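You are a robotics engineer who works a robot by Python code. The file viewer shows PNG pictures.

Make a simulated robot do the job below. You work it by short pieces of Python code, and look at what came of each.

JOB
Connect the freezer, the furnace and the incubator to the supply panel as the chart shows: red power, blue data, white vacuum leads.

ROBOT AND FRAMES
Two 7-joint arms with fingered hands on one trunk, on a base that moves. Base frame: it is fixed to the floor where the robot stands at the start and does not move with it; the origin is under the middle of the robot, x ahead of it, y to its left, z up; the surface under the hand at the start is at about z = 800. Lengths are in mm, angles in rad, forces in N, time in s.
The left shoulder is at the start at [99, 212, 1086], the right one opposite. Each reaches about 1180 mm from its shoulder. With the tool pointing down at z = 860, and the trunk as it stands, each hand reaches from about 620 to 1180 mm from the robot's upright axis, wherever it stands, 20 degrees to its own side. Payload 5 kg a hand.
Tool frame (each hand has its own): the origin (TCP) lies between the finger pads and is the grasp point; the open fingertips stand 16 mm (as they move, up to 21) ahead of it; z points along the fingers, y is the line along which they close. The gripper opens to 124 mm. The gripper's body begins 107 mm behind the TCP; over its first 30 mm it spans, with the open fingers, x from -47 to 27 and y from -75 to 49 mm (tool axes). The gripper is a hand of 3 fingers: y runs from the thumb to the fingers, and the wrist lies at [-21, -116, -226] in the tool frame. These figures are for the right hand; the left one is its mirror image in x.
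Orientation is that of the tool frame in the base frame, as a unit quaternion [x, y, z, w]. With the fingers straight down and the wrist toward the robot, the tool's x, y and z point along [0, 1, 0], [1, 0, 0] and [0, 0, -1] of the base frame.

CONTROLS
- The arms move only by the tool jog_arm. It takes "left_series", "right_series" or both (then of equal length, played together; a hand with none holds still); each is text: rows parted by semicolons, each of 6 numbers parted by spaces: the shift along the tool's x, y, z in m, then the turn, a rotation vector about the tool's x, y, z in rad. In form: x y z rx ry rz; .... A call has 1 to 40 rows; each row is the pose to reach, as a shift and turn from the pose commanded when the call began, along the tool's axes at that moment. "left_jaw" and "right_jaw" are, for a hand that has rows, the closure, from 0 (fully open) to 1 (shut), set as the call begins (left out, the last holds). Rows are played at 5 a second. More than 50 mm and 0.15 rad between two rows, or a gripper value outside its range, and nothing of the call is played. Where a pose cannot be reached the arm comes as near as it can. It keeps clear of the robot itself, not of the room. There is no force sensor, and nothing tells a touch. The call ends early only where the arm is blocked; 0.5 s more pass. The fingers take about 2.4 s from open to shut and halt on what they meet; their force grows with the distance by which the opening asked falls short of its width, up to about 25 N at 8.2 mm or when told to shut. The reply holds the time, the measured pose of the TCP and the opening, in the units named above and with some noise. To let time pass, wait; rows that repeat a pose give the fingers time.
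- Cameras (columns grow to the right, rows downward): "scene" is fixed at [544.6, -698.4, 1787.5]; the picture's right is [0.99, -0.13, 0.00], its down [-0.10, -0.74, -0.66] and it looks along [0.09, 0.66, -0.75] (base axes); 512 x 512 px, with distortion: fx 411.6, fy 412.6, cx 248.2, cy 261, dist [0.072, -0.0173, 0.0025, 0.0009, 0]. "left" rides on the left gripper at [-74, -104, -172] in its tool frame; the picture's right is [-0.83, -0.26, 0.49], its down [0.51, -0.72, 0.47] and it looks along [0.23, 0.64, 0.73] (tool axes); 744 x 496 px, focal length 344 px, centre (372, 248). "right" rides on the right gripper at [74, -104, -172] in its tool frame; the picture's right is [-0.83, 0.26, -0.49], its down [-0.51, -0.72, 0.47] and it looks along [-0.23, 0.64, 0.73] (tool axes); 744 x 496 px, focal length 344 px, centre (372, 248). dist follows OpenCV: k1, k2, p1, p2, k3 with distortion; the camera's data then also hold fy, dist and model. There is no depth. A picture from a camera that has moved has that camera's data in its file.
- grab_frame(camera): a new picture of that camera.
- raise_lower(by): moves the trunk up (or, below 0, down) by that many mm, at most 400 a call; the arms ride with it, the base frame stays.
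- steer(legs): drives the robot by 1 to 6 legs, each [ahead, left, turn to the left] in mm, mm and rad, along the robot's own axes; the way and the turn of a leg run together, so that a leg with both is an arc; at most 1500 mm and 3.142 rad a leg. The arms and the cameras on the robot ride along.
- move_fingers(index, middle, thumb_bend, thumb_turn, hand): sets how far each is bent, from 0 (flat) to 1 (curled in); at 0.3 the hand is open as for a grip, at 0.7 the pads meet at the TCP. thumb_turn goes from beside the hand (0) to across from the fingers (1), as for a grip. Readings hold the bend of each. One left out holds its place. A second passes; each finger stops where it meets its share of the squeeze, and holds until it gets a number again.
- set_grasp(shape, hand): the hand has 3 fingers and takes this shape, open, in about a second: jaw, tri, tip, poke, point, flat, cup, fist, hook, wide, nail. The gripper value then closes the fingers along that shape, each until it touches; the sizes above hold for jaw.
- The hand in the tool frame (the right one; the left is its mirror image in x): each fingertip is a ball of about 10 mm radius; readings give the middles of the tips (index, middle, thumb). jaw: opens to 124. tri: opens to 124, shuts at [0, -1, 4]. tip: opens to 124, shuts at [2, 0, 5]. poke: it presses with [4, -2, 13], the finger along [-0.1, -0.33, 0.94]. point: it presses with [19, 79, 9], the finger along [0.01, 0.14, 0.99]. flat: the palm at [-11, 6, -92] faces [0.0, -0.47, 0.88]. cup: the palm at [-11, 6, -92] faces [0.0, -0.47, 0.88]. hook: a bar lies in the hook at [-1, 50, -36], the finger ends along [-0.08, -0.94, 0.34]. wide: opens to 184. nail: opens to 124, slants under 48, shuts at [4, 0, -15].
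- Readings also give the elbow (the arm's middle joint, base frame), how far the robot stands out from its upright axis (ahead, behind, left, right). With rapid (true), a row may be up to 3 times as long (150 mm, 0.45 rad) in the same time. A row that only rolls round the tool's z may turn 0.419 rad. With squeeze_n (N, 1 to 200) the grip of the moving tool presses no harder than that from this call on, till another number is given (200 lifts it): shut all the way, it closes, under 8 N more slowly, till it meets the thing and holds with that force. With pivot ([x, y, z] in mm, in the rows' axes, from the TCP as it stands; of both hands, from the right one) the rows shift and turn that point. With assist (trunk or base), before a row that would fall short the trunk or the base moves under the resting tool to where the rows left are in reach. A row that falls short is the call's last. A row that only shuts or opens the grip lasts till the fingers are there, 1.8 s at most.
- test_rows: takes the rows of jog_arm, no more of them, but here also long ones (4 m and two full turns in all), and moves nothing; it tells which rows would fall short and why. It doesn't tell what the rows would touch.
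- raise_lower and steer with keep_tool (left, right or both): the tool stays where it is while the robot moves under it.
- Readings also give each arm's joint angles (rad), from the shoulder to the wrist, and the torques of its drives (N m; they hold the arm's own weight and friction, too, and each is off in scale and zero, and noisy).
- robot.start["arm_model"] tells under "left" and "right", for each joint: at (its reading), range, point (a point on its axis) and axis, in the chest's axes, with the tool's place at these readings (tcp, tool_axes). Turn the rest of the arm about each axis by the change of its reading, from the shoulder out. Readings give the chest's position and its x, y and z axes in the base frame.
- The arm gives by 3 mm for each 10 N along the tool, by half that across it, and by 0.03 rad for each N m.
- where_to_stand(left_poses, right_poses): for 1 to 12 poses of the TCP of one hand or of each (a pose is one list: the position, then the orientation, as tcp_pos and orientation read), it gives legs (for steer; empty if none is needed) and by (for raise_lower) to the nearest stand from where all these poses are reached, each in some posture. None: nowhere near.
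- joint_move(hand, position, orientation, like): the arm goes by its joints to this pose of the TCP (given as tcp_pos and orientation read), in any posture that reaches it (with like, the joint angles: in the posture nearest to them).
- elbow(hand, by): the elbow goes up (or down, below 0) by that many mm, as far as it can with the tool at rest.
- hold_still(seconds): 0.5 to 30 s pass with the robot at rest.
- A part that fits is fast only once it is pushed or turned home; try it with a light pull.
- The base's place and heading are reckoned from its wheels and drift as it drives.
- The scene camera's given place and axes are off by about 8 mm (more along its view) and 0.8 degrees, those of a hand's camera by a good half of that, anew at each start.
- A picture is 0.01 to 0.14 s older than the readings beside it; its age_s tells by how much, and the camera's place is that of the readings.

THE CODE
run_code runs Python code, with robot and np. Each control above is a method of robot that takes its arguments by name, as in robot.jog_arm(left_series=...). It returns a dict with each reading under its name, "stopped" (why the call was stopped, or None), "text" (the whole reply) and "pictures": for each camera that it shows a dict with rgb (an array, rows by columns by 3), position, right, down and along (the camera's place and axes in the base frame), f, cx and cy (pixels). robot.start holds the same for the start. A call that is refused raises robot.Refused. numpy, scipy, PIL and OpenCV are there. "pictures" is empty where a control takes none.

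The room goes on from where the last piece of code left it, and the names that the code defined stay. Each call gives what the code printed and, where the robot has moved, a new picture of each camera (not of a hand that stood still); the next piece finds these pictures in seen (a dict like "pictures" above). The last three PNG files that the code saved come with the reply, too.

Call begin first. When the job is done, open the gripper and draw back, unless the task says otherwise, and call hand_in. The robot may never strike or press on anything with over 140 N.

Request:
begin()

```text
The code runs in /workdir/runs/start0.
time: 0.0
left_tcp_pos: [685.1, 109.8, 1216.9]
left_orientation: [0.706, 0.708, -0.001, 0.0]
left_opening: 123.7
left_shape: jaw
left_bend: [0.3, 0.3, 0.3, 0.97]
left_fingertips: [[-8.8, 71.4, 4.5], [15.9, 70.9, 5.1], [0.3, -72.1, 1.6]]
left_joint angles: [2.339, 0.625, -0.908, 1.899, 1.265, -2.011, 1.07]
left_joint torques: [43.3, 0.08, 10.85, -5.42, -0.77, 0.56, 0.11]
left_elbow: [496.0, 468.6, 1165.7]
right_tcp_pos: [594.6, -406.6, 1170.7]
right_orientation: [0.707, 0.707, 0.0, 0.0]
right_opening: 123.6
right_shape: jaw
right_bend: [0.3, 0.3, 0.3, 0.97]
right_fingertips: [[9.2, 71.0, 4.0], [-15.9, 72.3, 5.1], [0.0, -72.0, 2.3]]
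right_joint angles: [1.852, 1.129, -0.305, 2.059, 1.37, -2.011, 0.637]
right_joint torques: [26.07, 10.27, 8.9, -3.33, -0.59, 1.01, 0.0]
right_elbow: [316.1, -640.9, 1047.4]
trunk travel left (down, up): [-275.0, 288.0]
robot x, y, heading: [-5.3, -0.8, -0.002]
stands out: [781.0, 297.0, 561.0, 735.0]
chest position: [82.6, 0.5, 1098.6]
chest axes: [[0.8074, 0.0, -0.59], [0.0, 1.0, 0.0], [0.59, 0.0, 0.8074]]
at 0 s; pictures: scene, right, left
```

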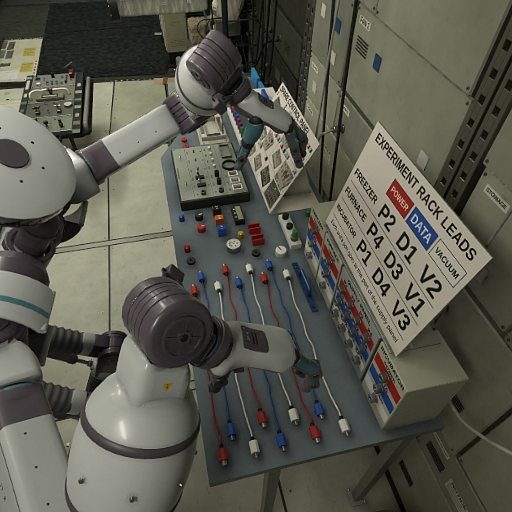

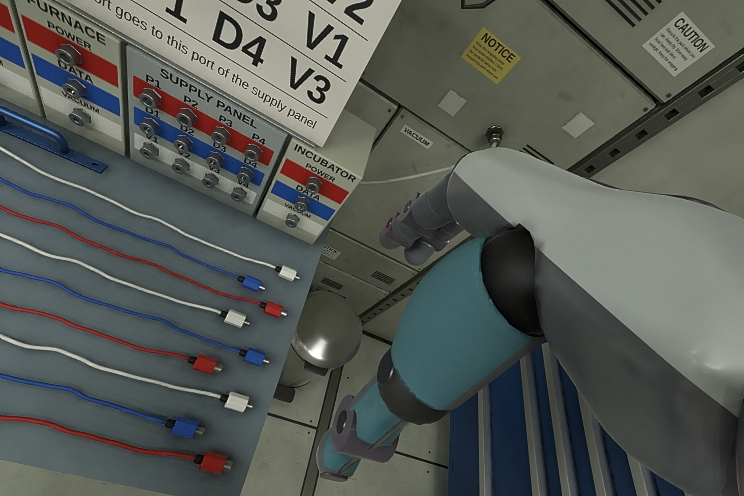

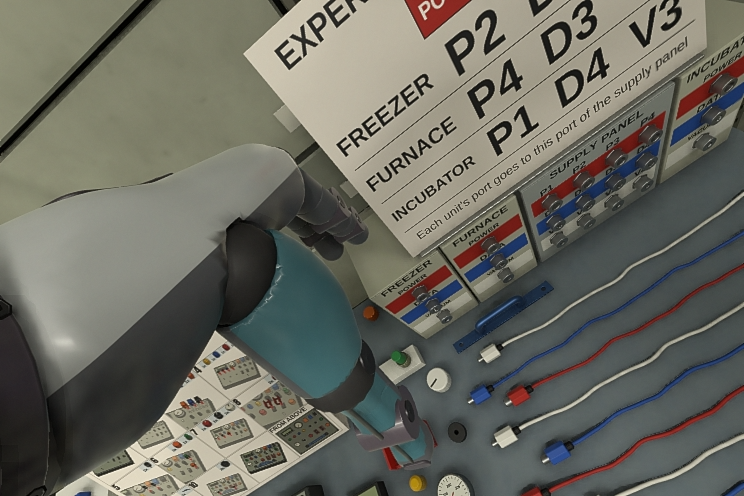

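```python
from PIL import Image
import cv2, json
s=robot.start
print(s.keys())
for k,p in s['pictures'].items():
    print(k,{a:b for a,b in p.items() if a!='rgb'})
    im=Image.fromarray(p['rgb']); im=im.resize((im.width*2,im.height*2),Image.LANCZOS); im.save(f'{k}.png')
print(s['arm_model'])
print(s['text'])
```

```text
dict_keys(['stopped', 'text', 'time', 'left_tcp_pos', 'left_orientation', 'left_opening', 'left_shape', 'left_bend', 'left_fingertips', 'left_joint angles', 'left_joint torques', 'left_elbow', 'right_tcp_pos', 'right_orientation', 'right_opening', 'right_shape', 'right_bend', 'right_fingertips', 'right_joint angles', 'right_joint torques', 'right_elbow', 'trunk travel left (down, up)', 'robot x, y, heading', 'stands out', 'chest position', 'chest axes', 'pictures', 'arm_model'])
scene {'position': array([ 544.6, -698.4, 1787.5]), 'right': array([ 0.9913, -0.1314,  0.    ]), 'down': array([-0.0984, -0.7423, -0.6628]), 'along': array([ 0.0871,  0.657 , -0.7488]), 'f': 411.6, 'cx': 248.2, 'cy': 261.0, 'fy': 412.6, 'dist': array([ 0.072 , -0.0173,  0.0025,  0.0009,  0.    ]), 'model': 'radial', 'age_s': 0.099}
right {'position': array([ 489.5, -332.7, 1344. ]), 'right': array([ 0.2617, -0.8308,  0.4913]), 'down': array([-0.7214, -0.5066, -0.4723]), 'along': array([ 0.6412, -0.2308, -0.7319]), 'f': 344.4, 'cx': 372.0, 'cy': 248.0, 'age_s': 0.11}
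left {'position': array([ 582. ,   35.7, 1386.8]), 'right': array([-0.2626, -0.8308, -0.4906]), 'down': array([-0.723 ,  0.5062, -0.4702]), 'along': array([ 0.6389,  0.2313, -0.7337]), 'f': 344.4, 'cx': 372.0, 'cy': 248.0, 'age_s': 0.108}
{'left': {'at': [2.33961, 0.62413, -0.90687, 1.89892, 1.26536, -2.0101, 1.06919], 'range': [[-1.15192, 2.96706], [-0.40143, 2.56563], [-2.56563, 2.56563], [0.03491, 2.51327], [-2.86234, 2.86234], [-2.00713, 2.00713], [-3.00197, 3.00197]], 'point': [[20.0, 127.9, 0.0], [20.0, 211.7, 0.0], [103.7, 295.6, 81.0], [295.5, 468.4, 297.3], [274.6, 368.7, 401.7], [190.4, 130.5, 563.9], [243.0, 130.5, 548.0]], 'axis': [[0.0, -1.0, 0.0], [-0.6953, 0.0, 0.7187], [-0.5832, -0.5845, -0.5642], [0.8065, -0.5, -0.3157], [0.2803, 0.7933, -0.5404], [-0.2541, -0.4816, -0.8388], [-0.957, -0.0003, 0.2901]], 'slides': [False, False, False, False, False, False, False], 'tcp': [416.9, 109.2, 450.1], 'tool_axes': [[-0.0005, 1.0, -0.0008], [0.8076, 0.0009, 0.5897], [0.5897, -0.0003, -0.8076]]}, 'right': {'at': [1.85232, 1.1287, -0.30561, 2.06019, 1.36956, -2.0101, 0.63757], 'range': [[-1.15192, 2.96706], [-0.40143, 2.56563], [-2.56563, 2.56563], [0.03491, 2.51327], [-2.86234, 2.86234], [-2.00713, 2.00713], [-3.00197, 3.00197]], 'point': [[20.0, -128.0, 0.0], [20.0, -211.7, 0.0], [79.0, -341.5, 17.1], [216.5, -639.5, 92.5], [201.7, -589.9, 228.8], [142.7, -428.2, 474.8], [195.3, -428.2, 458.9]], 'axis': [[0.0, -1.0, 0.0], [0.2779, 0.0, -0.9606], [0.4111, -0.9038, 0.1189], [-0.9116, -0.4081, 0.0495], [-0.1965, 0.5385, 0.8194], [0.1715, -0.8039, 0.5695], [0.9573, -0.0005, -0.289]], 'slides': [False, False, False, False, False, False, False], 'tcp': [369.3, -406.9, 361.3], 'tool_axes': [[0.0007, 1.0, 0.0005], [0.807, -0.0009, 0.5906], [0.5906, 0.0, -0.807]]}}
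time: 0.0
left_tcp_pos: [685.1, 109.8, 1216.9]
left_orientation: [0.706, 0.708, -0.001, 0.0]
left_opening: 123.7
left_shape: jaw
left_bend: [0.3, 0.3, 0.3, 0.97]
left_fingertips: [[-8.8, 71.4, 4.5], [15.9, 70.9, 5.1], [0.3, -72.1, 1.6]]
left_joint angles: [2.339, 0.625, -0.908, 1.899, 1.265, -2.011, 1.07]
left_joint torques: [43.3, 0.08, 10.85, -5.42, -0.77, 0.56, 0.11]
left_elbow: [496.0, 468.6, 1165.7]
right_tcp_pos: [594.6, -406.6, 1170.7]
right_orientation: [0.707, 0.707, 0.0, 0.0]
right_opening: 123.6
right_shape: jaw
right_bend: [0.3, 0.3, 0.3, 0.97]
right_fingertips: [[9.2, 71.0, 4.0], [-15.9, 72.3, 5.1], [0.0, -72.0, 2.3]]
right_joint angles: [1.852, 1.129, -0.305, 2.059, 1.37, -2.011, 0.637]
right_joint torques: [26.07, 10.27, 8.9, -3.33, -0.59, 1.01, 0.0]
right_elbow: [316.1, -640.9, 1047.4]
trunk travel left (down, up): [-275.0, 288.0]
robot x, y, heading: [-5.3, -0.8, -0.002]
stands out: [781.0, 297.0, 561.0, 735.0]
chest position: [82.6, 0.5, 1098.6]
chest axes: [[0.8074, 0.0, -0.59], [0.0, 1.0, 0.0], [0.59, 0.0, 0.8074]]
at 0 s; pictures: scene.png, right.png, left.png
```

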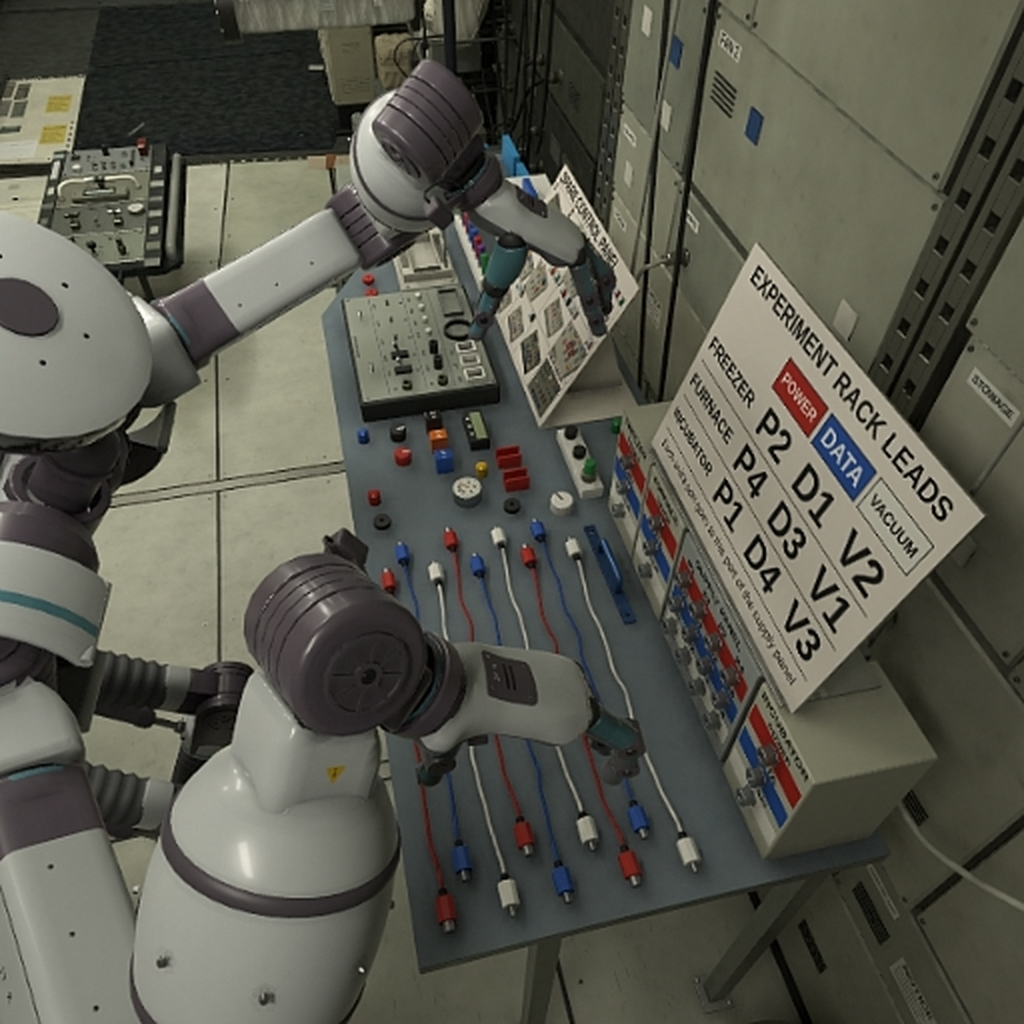

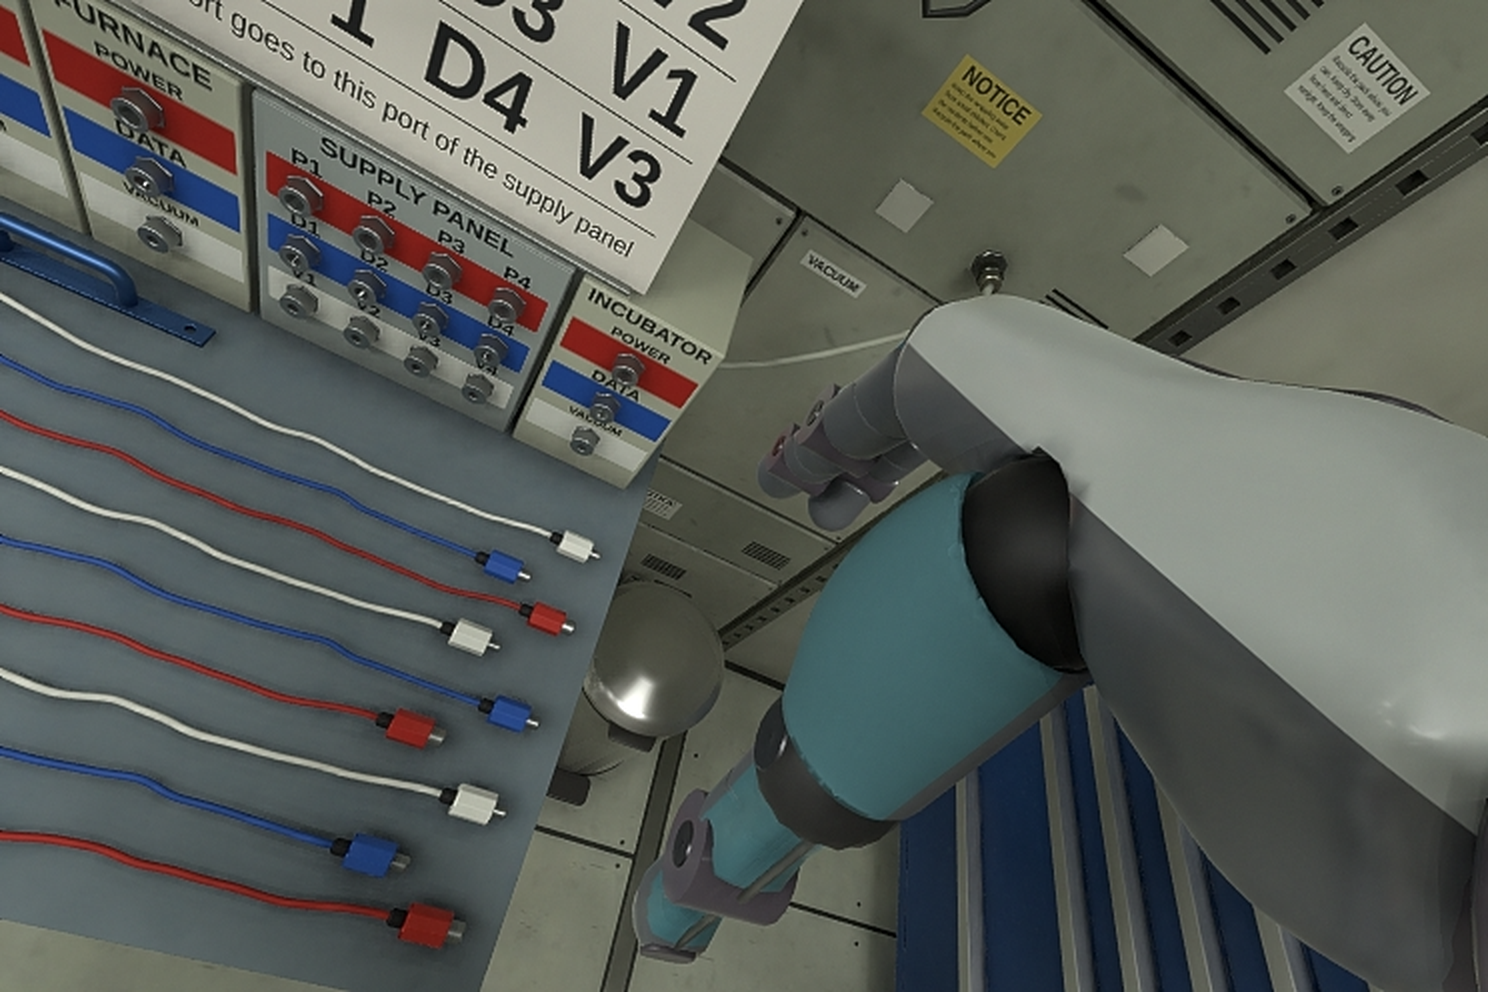

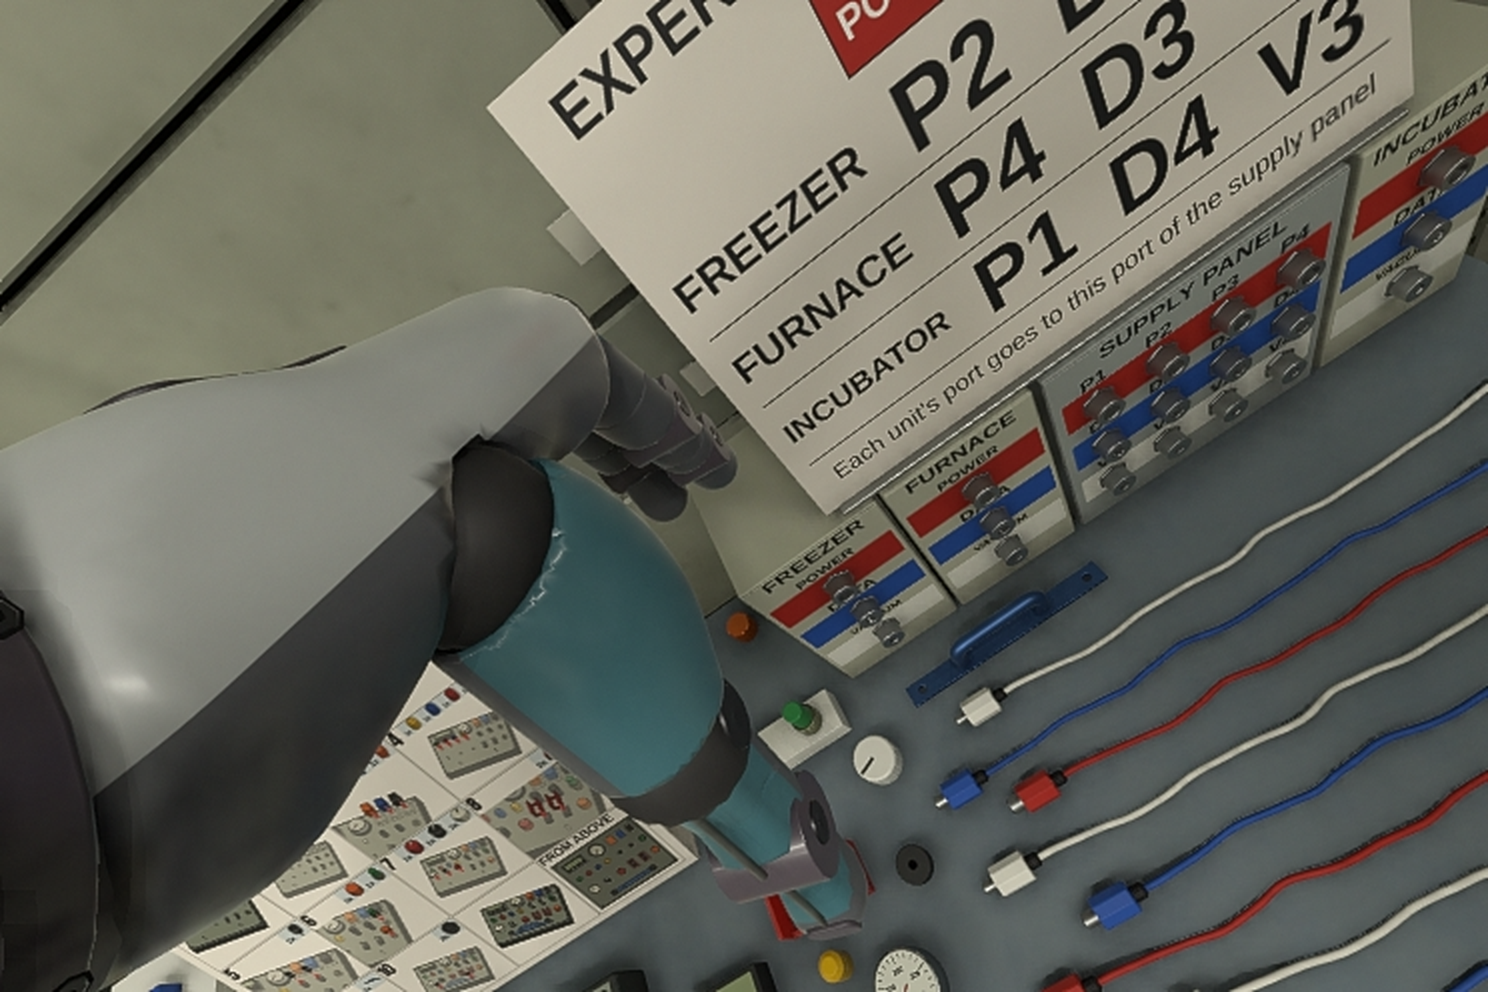

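```python
from scipy.spatial.transform import Rotation as Rot, Slerp
from scipy.optimize import least_squares
np.set_printoptions(precision=1,suppress=True,linewidth=160)
def ray(p,u,v):
    if 'dist' in p and p['dist'] is not None:
        K=np.array([[p['f'],0,p['cx']],[0,p.get('fy',p['f']),p['cy']],[0,0,1]])
        x,y=cv2.undistortPoints(np.array([[[u,v]]],float),K,np.array(p['dist']))[0,0]
    else:
        x,y=(u-p['cx'])/p['f'],(v-p['cy'])/p['f']
    d=x*np.array(p['right'])+y*np.array(p['down'])+np.array(p['along'])
    return np.array(p['position'],float),d/np.linalg.norm(d)
def proj(p,X):
    X=np.atleast_2d(np.array(X,float))-p['position']
    c=np.stack([X@p['right'],X@p['down'],X@p['along']],1)
    if 'dist' in p and p['dist'] is not None:
        K=np.array([[p['f'],0,p['cx']],[0,p.get('fy',p['f']),p['cy']],[0,0,1]])
        return cv2.projectPoints(c,np.zeros(3),np.zeros(3),K,np.array(p['dist']))[0][:,0].squeeze()
    return np.stack([p['cx']+p['f']*c[:,0]/c[:,2],p['cy']+p['f']*c[:,1]/c[:,2]],1).squeeze()
def onz(p,u,v,z):
    o,d=ray(p,u,v); return o+d*(z-o[2])/d[2]
def tri(obs):
    A=np.zeros((3,3));b=np.zeros(3);rs=[]
    for p,u,v in obs:
        o,d=ray(p,u,v);M=np.eye(3)-np.outer(d,d);A+=M;b+=M@o;rs.append((o,M))
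    X=np.linalg.solve(A,b)
    return X,[round(float(np.linalg.norm(M@(X-o))),1) for o,M in rs]
P0=robot.start['pictures'];L0,R0,S0=P0['left'],P0['right'],P0['scene']
pts={'furP':((131,112),(978,492)),'furD':((143,181),(995,525)),'furV':((154,237),(1012,552)),
'P1':((295,198),(1103,408)),'P2':((368,237),(1166,364)),'P3':((436,273),(1234,319)),'P4':((502,305),(1302,271)),
'V1':((293,303),(1120,484)),'V2':((355,334),(1174,447)),'V3':((414,363),(1232,408)),'V4':((471,391),(1290,371)),
'incP':((622,372),(1453,170)),'incD':((600,408),(1432,232)),'incV':((580,443),(1414,287))}
for k,(r,l) in pts.items():
    print(k,*tri([(R0,r[0]/2,r[1]/2),(L0,l[0]/2,l[1]/2)]))
print('right-end plugs')
for r,s_ in [((574,547),(688,851)),((503,566),(639,818)),((546,618),(629,864)),((469,637),(587,830)),((509,713),(563,880)),((410,728),(524,834)),((474,803),(509,893)),((369,855),(461,858)),((427,926),(446,908))]:
    print(*tri([(R0,r[0]/2,r[1]/2),(S0,s_[0]/2,s_[1]/2)]),onz(R0,r[0]/2,r[1]/2,809))
print('left-end')
for l,s_ in [((981,706),(574,548)),((962,789),(538,531)),((1037,791),(529,556)),((1011,873),(499,538)),((1114,905),(478,565))]:
    print(*tri([(L0,l[0]/2,l[1]/2),(S0,s_[0]/2,s_[1]/2)]),onz(L0,l[0]/2,l[1]/2,809))
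for s_ in [(574,548),(538,531),(529,556),(499,538),(478,565),(450,540),(436,573),(403,553),(389,580)]:
    print(onz(S0,s_[0]/2,s_[1]/2,809))
print('table corners',onz(S0,420/2,968/2,800),onz(S0,888/2,856/2,800),onz(S0,324/2,318/2,800))
```

```text
furP [845.8  10.7 951.7] [4.1, 4.1]
furD [845.9  10.6 897.9] [4.6, 4.6]
furV [844.3   8.5 848.8] [4.4, 4.4]
P1 [855.9 -87.4 952.2] [3.6, 3.6]
P2 [ 861.9 -135.3  951.4] [3.8, 3.8]
P3 [ 865.7 -183.4  952.6] [3.7, 3.7]
P4 [ 871.8 -231.2  953.7] [3.1, 3.1]
V1 [853.9 -88.3 849.2] [2.9, 2.9]
V2 [ 859.5 -135.7  848.7] [3.6, 3.6]
V3 [ 863.5 -183.8  850.8] [4.3, 4.3]
V4 [ 869.1 -231.4  849. ] [3.8, 3.8]
incP [ 880.7 -329.6  953.2] [3.9, 3.9]
incD [ 881.  -329.2  902.8] [3.7, 3.7]
incV [ 881.5 -330.   848.2] [4.0, 4.0]
right-end plugs
[ 812.7 -370.4  798.8] [2.2, 2.2] [ 804.7 -370.8  809. ]
[ 765.2 -326.3  798.4] [2.9, 2.9] [ 757.2 -328.   809. ]
[ 739.6 -377.7  803.2] [2.5, 2.5] [ 734.5 -378.4  809. ]
[ 699.6 -332.6  798.8] [3.3, 3.3] [ 692.6 -334.2  809. ]
[ 659.4 -386.3  805.9] [3.4, 3.4] [ 655.2 -387.3  809. ]
[ 622.6 -330.5  806.3] [4.1, 4.1] [ 618. -332.  809.]
[ 595.5 -393.2  810.1] [4.0, 4.0] [ 591.8 -394.4  809. ]
[ 545.7 -349.9  814.2] [4.1, 4.1] [ 542.2 -351.   809. ]
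[ 523.6 -401.1  818. ] [4.6, 4.6] [ 519.6 -403.   809. ]
left-end
[767.1  91.4 807.6] [3.2, 3.2] [763.3  90.8 809. ]
[717.7 133.9 806.7] [3.4, 3.4] [713.7 133.2 809. ]
[695.2  83.7 809.6] [3.4, 3.4] [691.9  83.5 809. ]
[654.7 127.1 808.1] [3.4, 3.4] [651.2 126.8 809. ]
[615.9  74.1 813.5] [3.1, 3.1] [613.   74.4 809. ]
[770.1  91.5 809. ]
[720.8 132.9 809. ]
[698.8  84.9 809. ]
[658.1 126.6 809. ]
[619.3  77.7 809. ]
[581.9 132.6 809. ]
[554.9  70.8 809. ]
[508.  116.2 809. ]
[484.4  67.  809. ]
table corners [ 495.  -449.6  800. ] [1040.8 -400.7  800. ] [384.1 763.4 800. ]
at 0 s; pictures: none, as the robot has not moved
```

```python
import time
AM=robot.start['arm_model']
def fk_chest(h,q,full=False):
    m=AM[h];R=np.eye(3);t=np.zeros(3);pts=[];axs=[]
    for i in range(7):
        p=np.array(m['point'][i]);a=np.array(m['axis'][i]);a=a/np.linalg.norm(a)
        pts.append(R@p+t);axs.append(R@a)
        Ri=Rot.from_rotvec(a*(q[i]-m['at'][i])).as_matrix()
        t=t+R@(p-Ri@p);R=R@Ri
    P=R@np.array(m['tcp'])+t;RR=R@np.array(m['tool_axes']).T
    return (P,RR,np.array(pts),np.array(axs)) if full else (P,RR)
def ik(h,P,R,cp,ca,q0,iters=80):
    C=np.array(ca).T;Pc=C.T@(np.array(P)-cp);Rc=C.T@R
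    rg=np.array(AM[h]['range']);q=np.clip(np.array(q0,float),rg[:,0],rg[:,1]);mid=rg.mean(1);hw=(rg[:,1]-rg[:,0])/2
    for it in range(iters):
        p,r,pts,axs=fk_chest(h,q,True)
        e=np.r_[(Pc-p)/300,Rot.from_matrix(Rc@r.T).as_rotvec()]
        J=np.vstack([np.cross(axs,p-pts).T/300,axs.T])
        Jp=J.T@np.linalg.inv(J@J.T+1e-3*np.eye(6))
        g=-((q-mid)/hw)**3*0.3 if it<iters-15 else np.zeros(7)
        dq=Jp@e+(np.eye(7)-np.linalg.pinv(J)@J)@g
        dq*=min(1,0.3/ (np.abs(dq).max()+1e-9))
        q=np.clip(q+dq,rg[:,0],rg[:,1])
    p,r,pts,axs=fk_chest(h,q,True)
    err=np.linalg.norm(Pc-p)+300*np.linalg.norm(Rot.from_matrix(Rc@r.T).as_rotvec())
    marg=np.minimum(q-rg[:,0],rg[:,1]-q).min()
    return q,err,marg,(C@pts.T).T+cp
def tool_R(h,axis,tilt,roll=0):
    # axis: direction of plug tip; tilt: lean of fingers from straight down toward the tip direction
    a=np.array(axis,float);a/=np.linalg.norm(a)
    dn=np.array([0,0,-1.]);dn=dn-a*(dn@a);dn/=np.linalg.norm(dn)
    dn=Rot.from_rotvec(a*roll).apply(dn)
    z=np.cos(tilt)*dn+np.sin(tilt)*a
    x=(-1 if h=='right' else 1)*(np.cos(tilt)*a-np.sin(tilt)*dn)
    return np.stack([x,np.cross(z,x),z],1)
N=np.array([0.994,0.11,0]);N/=np.linalg.norm(N);U=np.array([-N[1],N[0],0]);Z=np.array([0,0,1.])
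cp0=np.array(robot.start['chest position']);ca0=robot.start['chest axes']
np.set_printoptions(precision=2)
for bx in [0,-150,-250]:
  print('bx',bx)
  for tilt in [0.6]:
    for h,P,a in [('right',[810,-370,810],-U),('right',[520,-400,810],-U),('left',[770,90,810],U),('left',[484,67,810],U),('right',[860,-330,850],N),('right',[835,-88,850],N),('right',[835,-88,950],N),('left',[815,108,850],N),('left',[840,-230,900],N)]:
        q,err,marg,pts=ik(h,P,tool_R(h,a,tilt),cp0+[bx,0,0],ca0,robot.start[h+'_joint angles'])
        print(h,P,round(err,1),round(marg,2),q,pts[3].round(),pts[5].round())
```

```text
bx 0
right [810, -370, 810] 0.0 0.46 [ 1.67  0.95 -1.05  1.9   0.47 -1.54  0.48] [ 370. -581.  946.] [ 683. -274. 1008.]
right [520, -400, 810] 68.3 0.0 [ 1.16  1.45 -0.76  2.51  0.47 -1.6   0.79] [ 162. -683. 1030.] [ 422. -326.  999.]
left [770, 90, 810] 0.0 0.08 [ 2.1   0.46 -1.61  1.82  0.7  -1.93  1.15] [ 541.  392. 1038.] [ 667.  -32. 1008.]
left [484, 67, 810] 0.0 0.03 [ 2.46  0.27 -2.    2.41  1.25 -1.98  2.02] [ 557.  309. 1190.] [ 381.  -55. 1008.]
right [860, -330, 850] 0.0 0.76 [ 1.51  0.9  -0.6   1.54  1.65 -1.25 -1.52] [ 359. -573.  910.] [ 764. -457. 1048.]
right [835, -88, 850] 0.0 0.75 [ 1.65  0.71 -0.88  1.76  1.37 -1.09 -1.06] [ 434. -504.  907.] [ 739. -215. 1048.]
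right [835, -88, 950] 0.0 0.76 [ 1.8   0.71 -0.87  1.76  1.45 -1.19 -1.  ] [ 459. -501.  958.] [ 739. -215. 1148.]
left [815, 108, 850] 0.0 0.62 [ 1.65  0.78 -0.93  1.9   1.16 -1.05 -0.72] [415. 530. 916.] [ 693.  211. 1048.]
left [840, -230, 900] 0.0 0.58 [ 1.91  0.18 -1.16  1.56  0.89 -1.14 -0.38] [559. 264. 963.] [ 718. -127. 1098.]
bx -150
right [810, -370, 810] 0.0 0.6 [ 1.71  0.67 -0.93  1.43  0.38 -1.41  0.24] [ 304. -486.  919.] [ 683. -274. 1008.]
right [520, -400, 810] 0.0 0.26 [ 1.53  1.21 -1.    2.26  0.5  -1.58  0.61] [ 115. -648.  979.] [ 393. -304. 1008.]
left [770, 90, 810] 0.0 0.22 [ 1.92  0.3  -1.3   1.35  0.41 -1.79  0.75] [401. 320. 967.] [ 667.  -32. 1008.]
left [484, 67, 810] 0.0 0.02 [ 2.28  0.42 -1.84  2.12  0.96 -1.99  1.55] [ 399.  375. 1115.] [ 381.  -55. 1008.]
right [860, -330, 850] 0.0 0.65 [ 1.77  0.58 -0.6   0.94  1.52 -1.36 -1.79] [ 334. -458.  941.] [ 764. -457. 1048.]
right [835, -88, 850] 0.0 0.85 [ 1.76  0.46 -0.81  1.24  1.4  -1.16 -1.38] [ 357. -400.  921.] [ 739. -215. 1048.]
right [835, -88, 950] 0.0 0.76 [ 1.89  0.46 -0.81  1.23  1.44 -1.25 -1.32] [ 375. -399.  974.] [ 739. -215. 1148.]
left [815, 108, 850] 0.0 0.94 [ 1.73  0.55 -0.87  1.42  1.23 -1.07 -1.04] [336. 439. 917.] [ 693.  211. 1048.]
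left [840, -230, 900] 0.0 0.4 [ 1.96 -0.   -1.05  1.01  1.03 -1.   -0.79] [418. 181. 991.] [ 718. -127. 1098.]
bx -250
right [810, -370, 810] 0.0 0.76 [ 1.78  0.45 -0.82  1.01  0.29 -1.25  0.06] [ 264. -394.  930.] [ 683. -274. 1008.]
right [520, -400, 810] 0.0 0.48 [ 1.62  1.05 -1.02  2.    0.49 -1.52  0.5 ] [  79. -612.  957.] [ 393. -304. 1008.]
left [770, 90, 810] 0.0 0.42 [ 1.9   0.1  -1.08  0.91  0.2  -1.58  0.53] [311. 227. 959.] [ 667.  -32. 1008.]
left [484, 67, 810] 0.0 0.06 [ 2.16  0.42 -1.69  1.88  0.79 -1.95  1.27] [ 299.  377. 1064.] [ 381.  -55. 1008.]
right [860, -330, 850] 27.2 0.11 [ 2.1   0.29 -0.42  0.14  1.26 -1.35 -2.2 ] [ 313. -332. 1070.] [ 740. -447. 1048.]
right [835, -88, 850] 0.0 0.62 [ 1.91  0.22 -0.68  0.68  1.35 -1.2  -1.7 ] [ 308. -292.  976.] [ 739. -215. 1048.]
right [835, -88, 950] 0.0 0.61 [ 2.02  0.21 -0.69  0.67  1.36 -1.29 -1.64] [ 319. -290. 1030.] [ 739. -215. 1148.]
left [815, 108, 850] 0.0 0.75 [ 1.83  0.35 -0.79  0.98  1.26 -1.08 -1.31] [286. 350. 945.] [ 693.  211. 1048.]
left [840, -230, 900] 21.4 0.14 [ 2.09 -0.26 -0.82  0.33  1.09 -0.9  -1.25] [ 304.   62. 1059.] [ 703. -128. 1089.]
at 0 s; pictures: none, as the robot has not moved
```

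```python
np.set_printoptions(precision=1)
ST=dict(robot.start)
def upd(r):
    global ST
    ST={**ST,**{k:v for k,v in r.items() if k!='pictures'}}
    if r.get('stopped'): print('STOPPED:',r['stopped'])
    return r
z6='0 0 0 0 0 0'
def jaw(h,c,n=1,**kw):
    r=upd(robot.jog_arm(**{h+'_series':';'.join([z6]*n),h+'_jaw':c},**kw));return r
for sh in ['nail','tip']:
    r=upd(robot.set_grasp(shape=sh,hand='right'))
    print(sh,r['right_fingertips'],r['right_bend'],r['right_opening'])
    for c in [0.5,0.65,0.75,0.85]:
        r=jaw('right',c)
        print(c,r['right_fingertips'],r['right_bend'],r['right_opening'],r['time'])
    Image.fromarray(r['pictures']['right']['rgb']).save(sh+'.png')
print(r['text']); print(r['pictures'].keys())
print(onz(R0,450,450,0),onz(R0,450,350,0),onz(R0,650,490,0),onz(R0,330,330,300))
```

```text
nail [[0.3, 67.8, 3.7], [-12.9, -3.9, -51.2], [0.0, -72.0, 2.3]] [0.32, 0.9, 0.3, 0.97] 118.9
0.5 [[1.1, 41.1, -2.6], [-13.1, -3.6, -56.5], [-0.1, -40.7, -4.4]] [0.53, 0.93, 0.44, 1.0] 61.9 3.0
0.65 [[3.8, 30.7, -14.9], [-13.1, -4.2, -56.2], [3.0, -33.0, -16.3]] [0.66, 0.93, 0.47, 1.0] 43.8 4.5
0.75 [[3.3, 24.7, -13.5], [-13.4, -3.5, -56.6], [2.7, -26.7, -16.9]] [0.71, 0.93, 0.5, 1.0] 31.1 5.8
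0.85 [[5.2, 18.9, -13.6], [-13.4, -3.5, -56.6], [2.9, -21.1, -15.7]] [0.73, 0.93, 0.5, 1.0] 18.2 7.0
Traceback (most recent call last):
  File "code4", line 18, in <module>
    Image.fromarray(r['pictures']['right']['rgb']).save(sh+'.png')
                    ~~~~~~~~~~~~~^^^^^^^^^
KeyError: 'right'
at 7 s; pictures: scene, right
```

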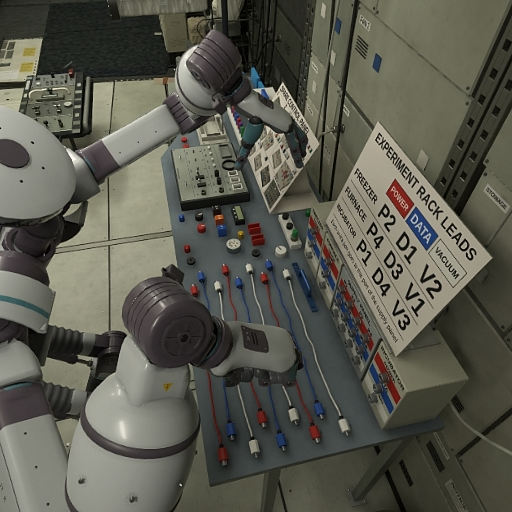

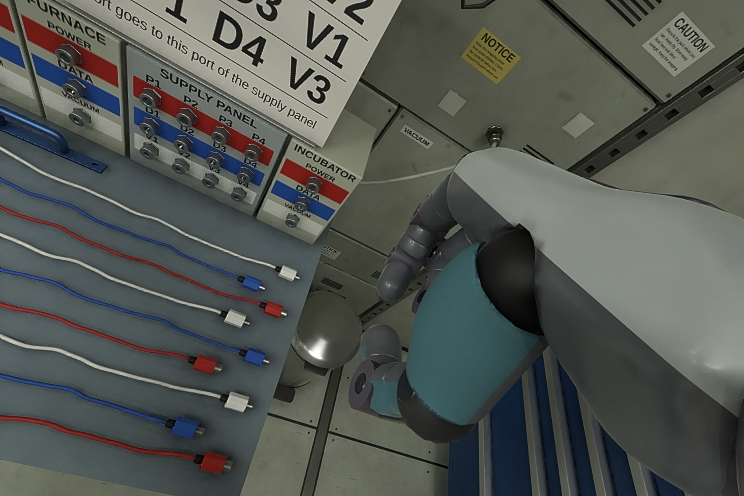

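```python
def grab(c):
    r=robot.grab_frame(camera=c); upd(r); p=r['pictures'][c]
    p=dict(p);p['st']={k:v for k,v in r.items() if k not in('pictures','text')};return p
ims=[]
for sh in ['tip','jaw']:
    r=upd(robot.set_grasp(shape=sh,hand='right'))
    print(sh,r['right_fingertips'],r['right_bend'],r['right_opening'])
    for c in [0.5,0.65,0.75,0.85]:
        r=jaw('right',c)
        print(c,r['right_fingertips'],r['right_bend'],r['right_opening'],r['time'])
    p=grab('right');ims.append(p['rgb'][150:496,250:600])
print(p['st'].keys())
Image.fromarray(np.hstack(ims)).resize((1400,692),Image.LANCZOS).save('a.png')
print(onz(R0,450,450,0),onz(R0,450,350,0),onz(R0,650,490,0),onz(R0,330,330,300))
```

```text
tip [[0.8, 70.5, 3.2], [-13.2, -3.9, -56.1], [0.7, -69.8, 3.2]] [0.31, 0.93, 0.34, 0.98] 111.3
0.5 [[-0.5, 40.1, 5.2], [-13.1, -4.1, -57.0], [0.4, -41.1, 2.7]] [0.5, 0.93, 0.5, 1.0] 60.5 9.9
0.65 [[1.4, 30.6, 4.6], [-13.5, -4.9, -56.0], [0.4, -33.0, 3.3]] [0.55, 0.93, 0.56, 1.0] 42.3 11.2
0.75 [[2.1, 19.6, 3.7], [-12.4, -3.9, -60.5], [0.4, -22.4, 2.6]] [0.64, 0.95, 0.6, 1.0] 29.4 12.3
0.85 [[2.6, 16.2, 3.9], [-12.9, -4.9, -58.4], [-0.1, -18.1, 3.4]] [0.65, 0.93, 0.64, 1.0] 20.4 13.4
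jaw [[7.4, 69.2, 4.5], [-14.9, 66.0, 4.3], [0.0, -69.6, 2.7]] [0.32, 0.33, 0.34, 0.98] 114.1
0.5 [[7.9, 40.3, 5.0], [-15.9, 41.0, 4.1], [0.1, -42.2, 2.9]] [0.5, 0.5, 0.5, 1.0] 61.0 16.6
0.65 [[8.3, 31.1, 5.4], [-16.2, 31.2, 4.7], [-0.5, -32.3, 3.5]] [0.56, 0.56, 0.55, 1.0] 43.7 17.9
0.75 [[7.2, 25.1, 4.6], [-15.2, 25.7, 4.9], [0.1, -25.4, 3.3]] [0.6, 0.6, 0.61, 1.0] 29.3 19.1
0.85 [[7.6, 18.2, 4.7], [-14.5, 19.0, 5.8], [-0.1, -20.8, 4.1]] [0.64, 0.64, 0.65, 1.0] 17.2 20.2
dict_keys(['stopped', 'taken'])
[  904.8 -1404.9     0. ] [ 1349.8 -1338.3     0. ] [ 1185.6 -2865.6     0. ] [ 994.6 -621.4  300. ]
at 20 s; pictures: scene, a.png
```

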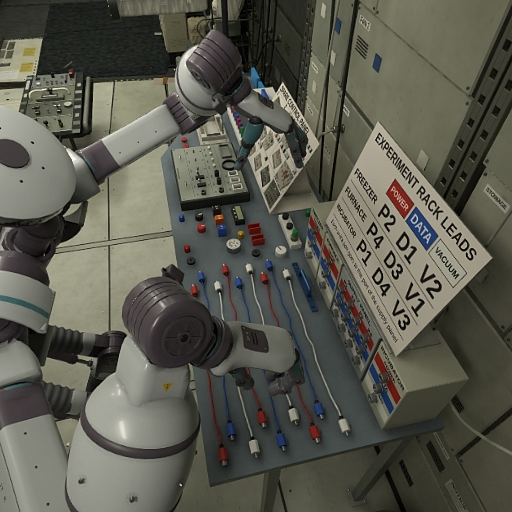

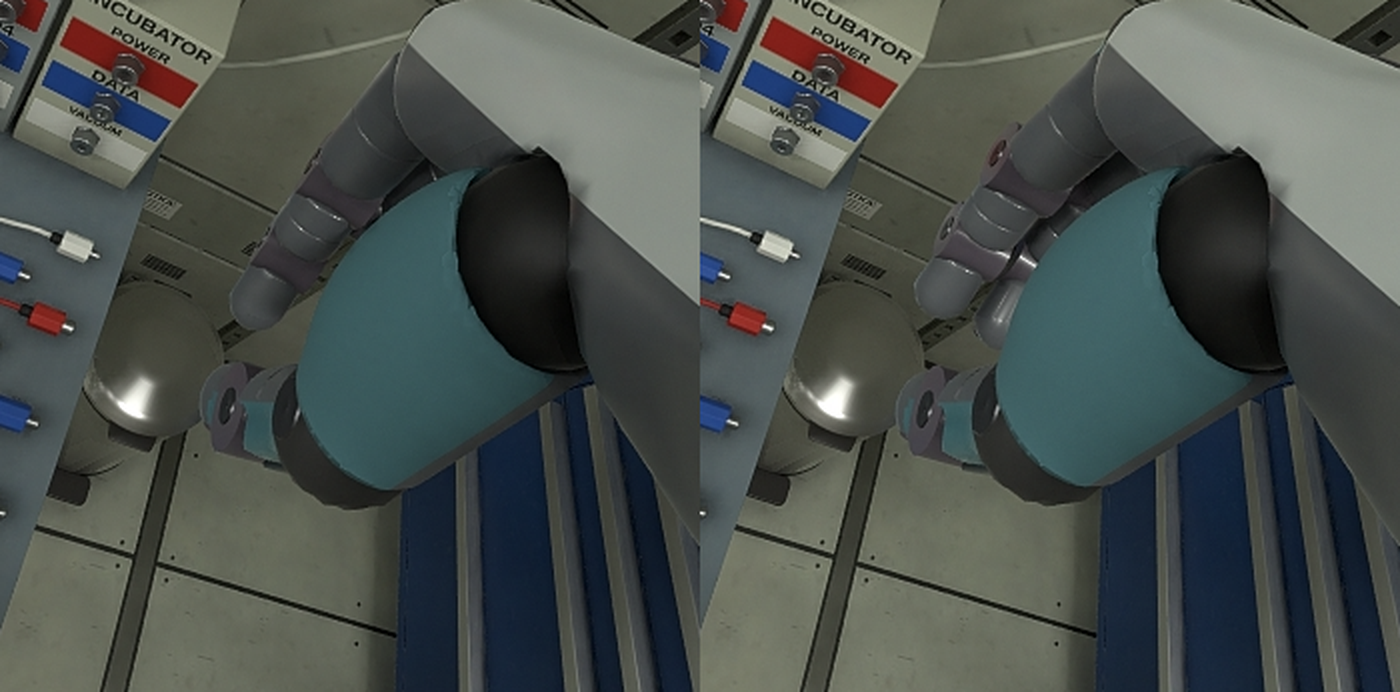

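```python
np.set_printoptions(precision=2)
tests=[('right',[810,-370,810],-U),('right',[520,-400,810],-U),('right',[545,-350,810],-U),('left',[770,90,810],U),('left',[484,67,810],U),('left',[550,70,810],U),('right',[860,-330,850],N),('right',[835,-88,850],N),('right',[835,-88,950],N),('left',[815,108,850],N),('left',[815,108,950],N),('left',[840,-230,900],N)]
for bx,by,hd in [(-150,-130,0),(-150,-200,0.11),(-200,-200,0.11),(-150,-250,0.11),(-100,-230,0.11)]:
    Rz=Rot.from_rotvec([0,0,hd]).as_matrix()
    cp=Rz@(cp0+[5,0,0])+[bx,by,0];ca=(Rz@np.array(ca0).T).T
    for tilt in [0.6,0.85]:
        out=[]
        for h,P,a in tests:
            q,err,marg,pts=ik(h,P,tool_R(h,a,tilt),cp,ca,robot.start[h+'_joint angles'])
            out.append(marg if err<2 else -1)
        print(bx,by,hd,tilt,np.array(out))
print(robot.grab_frame(camera='left'))
```

```text
-150 -130 0 0.6 [ 0.47  0.19  0.15  0.28 -1.    0.03  0.76  0.71  0.71  0.89  0.79  0.63]
-150 -130 0 0.85 [ 0.39 -1.   -1.    0.16 -1.   -1.    0.96  0.79  0.78  0.97  0.96  0.68]
-150 -200 0.11 0.6 [0.4  0.09 0.07 0.35 0.03 0.1  0.81 0.77 0.76 0.84 0.75 0.58]
-150 -200 0.11 0.85 [ 0.31 -1.   -1.    0.26 -1.   -1.    1.03  0.83  0.83  1.05  0.96  0.65]
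-200 -200 0.11 0.6 [0.48 0.15 0.13 0.43 0.08 0.15 0.78 0.68 0.67 0.82 0.73 0.48]
-200 -200 0.11 0.85 [ 0.41 -1.   -1.    0.37 -1.   -1.    0.98  0.76  0.75  0.94  0.94  0.57]
-150 -250 0.11 0.6 [0.37 0.04 0.04 0.4  0.08 0.14 0.84 0.69 0.68 0.8  0.71 0.65]
-150 -250 0.11 0.85 [ 0.28 -1.   -1.    0.3  -1.   -1.    1.03  0.75  0.75  1.02  0.92  0.72]
-100 -230 0.11 0.6 [0.31 0.   0.   0.32 0.   0.07 0.86 0.79 0.79 0.85 0.75 0.71]
-100 -230 0.11 0.85 [ 0.19 -1.   -1.    0.19 -1.   -1.    0.93  0.84  0.84  0.95  0.94  0.76]
{'stopped': None, 'text': 'taken', 'taken': '', 'pictures': {'left': {'position': array([ 582. ,   35.7, 1386.8]), 'right': array([-0.26, -0.83, -0.49]), 'down': array([-0.72,  0.51, -0.47]), 'along': array([ 0.64,  0.23, -0.73]), 'f': 344.4, 'cx': 372.0, 'cy': 248.0, 'age_s': 0.112, 'rgb': array([[[147, 146, 124],
        [144, 144, 121],
        [144, 146, 121],
        ...,
        [ 85,  84,  70],
        [ 83,  83,  69],
        [ 83,  84,  69]],

       [[147, 146, 123],
        [146, 146, 122],
        [146, 146, 122],
        ...,
        [ 83,  82,  67],
        [ 82,  81,  66],
        [ 84,  84,  69]],

       [[145, 146, 121],
        [145, 145, 121],
        [146, 146, 122],
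        ...,
        [ 82,  82,  65],
        [ 81,  81,  64],
        [ 81,  81,  64]],

       ...,

       [[ 24,  20,  21],
        [ 23,  21,  19],
        [ 26,  25,  22],
        ...,
        [ 81,  88,  88],
        [ 82,  90,  90],
        [ 80,  89,  89]],

       [[ 24,  21,  21],
        [ 24,  23,  21],
        [ 28,  27,  24],
        ...,
        [ 80,  88,  87],
        [ 82,  90,  90],
        [ 83,  91,  91]],

       [[ 25,  21,  21],
        [ 26,  23,  21],
        [ 26,  24,  22],
        ...,
        [ 82,  90,  90],
        [ 81,  89,  88],
        [ 84,  91,  90]]], shape=(496, 744, 3), dtype=uint8)}}}
at 20 s; pictures: none, as the robot has not moved
```

```python
np.set_printoptions(precision=1)
def grab(c):
    return dict(robot.grab_frame(camera=c)['pictures'][c])
def meas(h):
    return np.array(ST[h+'_tcp_pos'],float),Rot.from_quat(ST[h+'_orientation']).as_matrix()
CMD={h:meas(h) for h in ['left','right']}
def resync(h=None):
    for k in ([h] if h else ['left','right']): CMD[k]=meas(k)
def path(h,wps,step=40,astep=0.12,start=None):
    P,R=start or CMD[h];out=[]
    for P1,R1 in wps:
        P1=np.array(P1,float);R1=R if R1 is None else R1
        rv=Rot.from_matrix(R1@R.T).as_rotvec()
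        n=max(1,int(np.ceil(max(np.linalg.norm(P1-P)/step,np.linalg.norm(rv)/astep))))
        for i in range(1,n+1):
            out.append((P+(P1-P)*i/n,Rot.from_rotvec(rv*i/n).as_matrix()@R))
        P,R=P1,R1
    return out
def rows(h,poses):
    P0_,R0_=CMD[h]
    return ';'.join(' '.join('%.5f'%v for v in np.r_[R0_.T@(P-P0_)/1000,Rot.from_matrix(R0_.T@R).as_rotvec()]) for P,R in poses)
def perr(h):
    P,R=meas(h);return P-CMD[h][0],np.degrees(Rot.from_matrix(R@CMD[h][1].T).as_rotvec())
def go(h,wps,step=40,astep=0.12,jw=None,hold=0,quiet=False,**kw):
    ps=path(h,wps,step,astep);ps+= [ps[-1]]*hold
    while ps:
        ch,ps=ps[:40],ps[40:]
        a={h+'_series':rows(h,ch)}
        if jw is not None:a[h+'_jaw']=jw
        r=upd(robot.jog_arm(**a,**kw))
        if r['stopped']:
            print(r['text'][:400]);resync(h);return False
        CMD[h]=ch[-1]
    if not quiet: print(h,'at',meas(h)[0],'err',*perr(h),'open',ST[h+'_opening'],'t',ST['time'])
    return True
def test(h,wps):
    ps=path(h,wps,150,0.4)[:40]
    return robot.test_rows(**{h+'_series':rows(h,ps)})['text']
def RZ(a): return Rot.from_rotvec([0,0,a]).as_matrix()
P,R=CMD['right']
print(test('right',[([480,-620,1150],RZ(-1.5)@R)]))
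```

```text
right hand would fall short: row 3, 4 (row 3: joint 1, 6 at its end (1 is at the shoulder); short by 50.0 mm and 0.314 rad; another posture of the arm reaches the last pose; with assist the robot looks for a place from which the rows are in reach)
right fingertips at the last pose, as now bent (base frame): [[489.0, -639.0, 1146.0], [466.0, -640.0, 1146.0], [478.0, -600.0, 1147.0]]
at 20 s; pictures: scene
```

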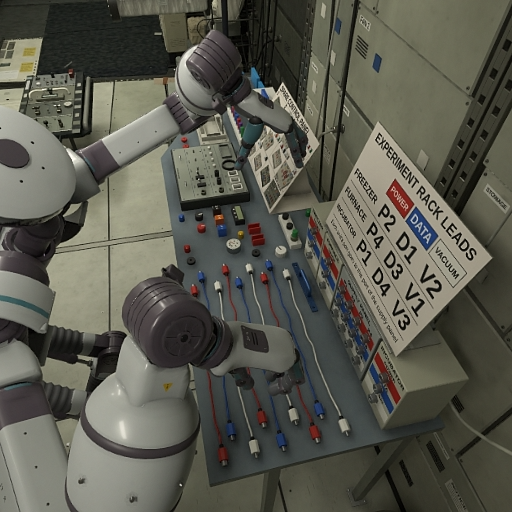

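```python
def RX(a): return Rot.from_rotvec([a,0,0]).as_matrix()
def RY(a): return Rot.from_rotvec([0,a,0]).as_matrix()
P,R=CMD['right']
w=[([400,-800,1080],RZ(-1.35)@RY(-0.25)@R)]
print(test('right',w))
```

```text
every row is in reach
right fingertips at the last pose, as now bent (base frame): [[411.0, -818.0, 1081.0], [389.0, -823.0, 1081.0], [395.0, -782.0, 1072.0]]
at 20 s; pictures: scene
```

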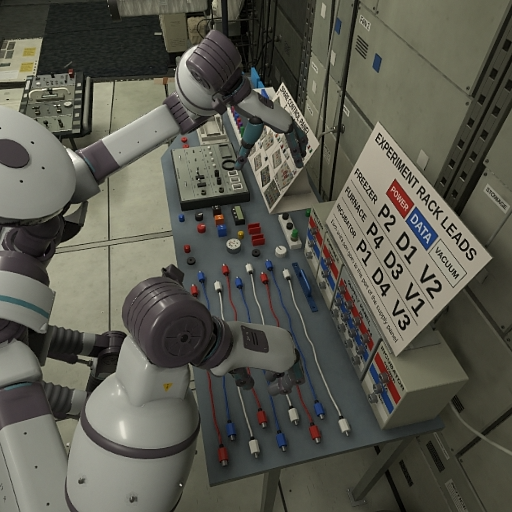

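```python
w=[([520,-680,1090],RZ(-1.0)@RY(-0.15)@R)]
print(test('right',w))
go('right',w)
print(ST['right_elbow'],ST['stands out'])
```

```text
every row is in reach
right fingertips at the last pose, as now bent (base frame): [[537.0, -692.0, 1089.0], [517.0, -705.0, 1089.0], [509.0, -664.0, 1084.0]]
right at [ 519.9 -680.6 1091.2] err [-0.1 -0.6  1.2] [ 0.1 -0.2 -0.1] open 17.3 t 22.5
[6.1, -673.5, 1182.7] [781.0, 297.0, 561.0, 757.0]
at 22 s; pictures: scene, right
```

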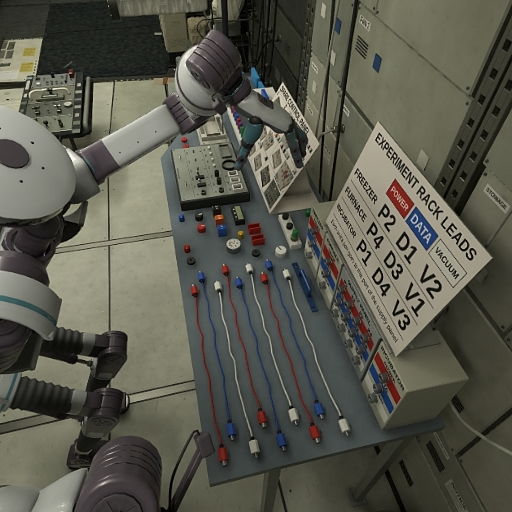

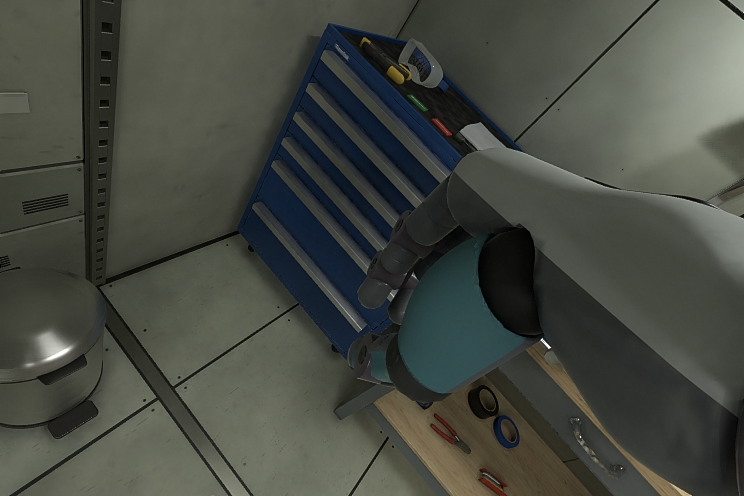

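```python
p=seen['right']
for uv in [(250,250),(335,350),(340,415),(440,495)]:
    print(uv,onz(p,*uv,0),onz(p,*uv,200))
print(onz(p,540,345,850),onz(p,690,490,850))
S1=dict(seen['scene'])
```

```text
(250, 250) [ 1152.9 -1347.3     0. ] [ 1049.7 -1216.3   200. ]
(335, 350) [  580.7 -1415.4     0. ] [  569.4 -1273.5   200. ]
(340, 415) [  372.2 -1267.5    -0. ] [  394.4 -1149.3   200. ]
(440, 495) [  -99.4 -1432.5     0. ] [   -1.5 -1287.8   200. ]
[  289.9 -1249.4   850. ] [ -124.2 -1337.2   850. ]
at 22 s; pictures: none, as the robot has not moved
```

```python
w=[([620,-420,1120],R)]
print(test('right',w))
go('right',w)
t0=ST['time']
r=upd(robot.steer(legs=[[-90,-90,0]]));print(r['robot x, y, heading'],r['time']-t0);t0=r['time']
if not r['stopped']:
    r=upd(robot.steer(legs=[[-90,-90,0]]));print(r['robot x, y, heading'],r['time']-t0);t0=r['time']
if not r['stopped']:
    r=upd(robot.steer(legs=[[0,0,0.11]]));print(r['text'])
resync()
```

```text
every row is in reach
right fingertips at the last pose, as now bent (base frame): [[639.0, -412.0, 1116.0], [639.0, -435.0, 1116.0], [600.0, -420.0, 1117.0]]
right at [ 620.8 -420.2 1122.3] err [ 0.8 -0.2  2.3] [-0.4 -0.1  0.3] open 17.3 t 24.8
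[-93.0, -93.6, 0.003] 1.8999999999999986
[-181.7, -184.0, -0.004] 2.1000000000000014
time: 30.2
left_tcp_pos: [485.8, 1.1, 1215.2]
left_orientation: [0.667, 0.745, 0.0, 0.001]
left_opening: 123.7
left_shape: jaw
left_bend: [0.3, 0.3, 0.3, 0.97]
left_fingertips: [[-8.8, 71.4, 4.5], [15.9, 70.9, 5.1], [0.3, -72.1, 1.6]]
left_joint angles: [2.328, 0.628, -0.911, 1.906, 1.262, -2.004, 1.072]
left_joint torques: [43.09, -0.29, 11.25, -5.48, -0.66, 0.77, 0.23]
left_elbow: [260.3, 337.1, 1163.0]
right_tcp_pos: [480.0, -533.9, 1122.2]
right_orientation: [0.666, 0.746, 0.001, 0.002]
right_opening: 17.3
right_shape: jaw
right_bend: [0.64, 0.64, 0.65, 1.0]
right_fingertips: [[7.8, 18.8, 4.7], [-14.5, 19.0, 5.8], [-0.1, -20.8, 4.1]]
right_joint angles: [1.749, 1.255, -0.398, 2.07, 1.368, -1.787, 0.613]
right_joint torques: [23.62, 13.48, 12.06, -4.38, -0.58, 0.95, 0.16]
right_elbow: [147.5, -814.1, 1049.9]
trunk travel left (down, up): [-280.0, 283.0]
robot x, y, heading: [-180.3, -189.9, 0.107]
stands out: [781.0, 296.0, 563.0, 754.0]
chest position: [-100.0, -175.1, 1104.2]
chest axes: [[0.8049, 0.0893, -0.5866], [-0.1108, 0.9938, -0.0007], [0.5829, 0.0656, 0.8099]]
at 30 s; pictures: scene, right, left
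```

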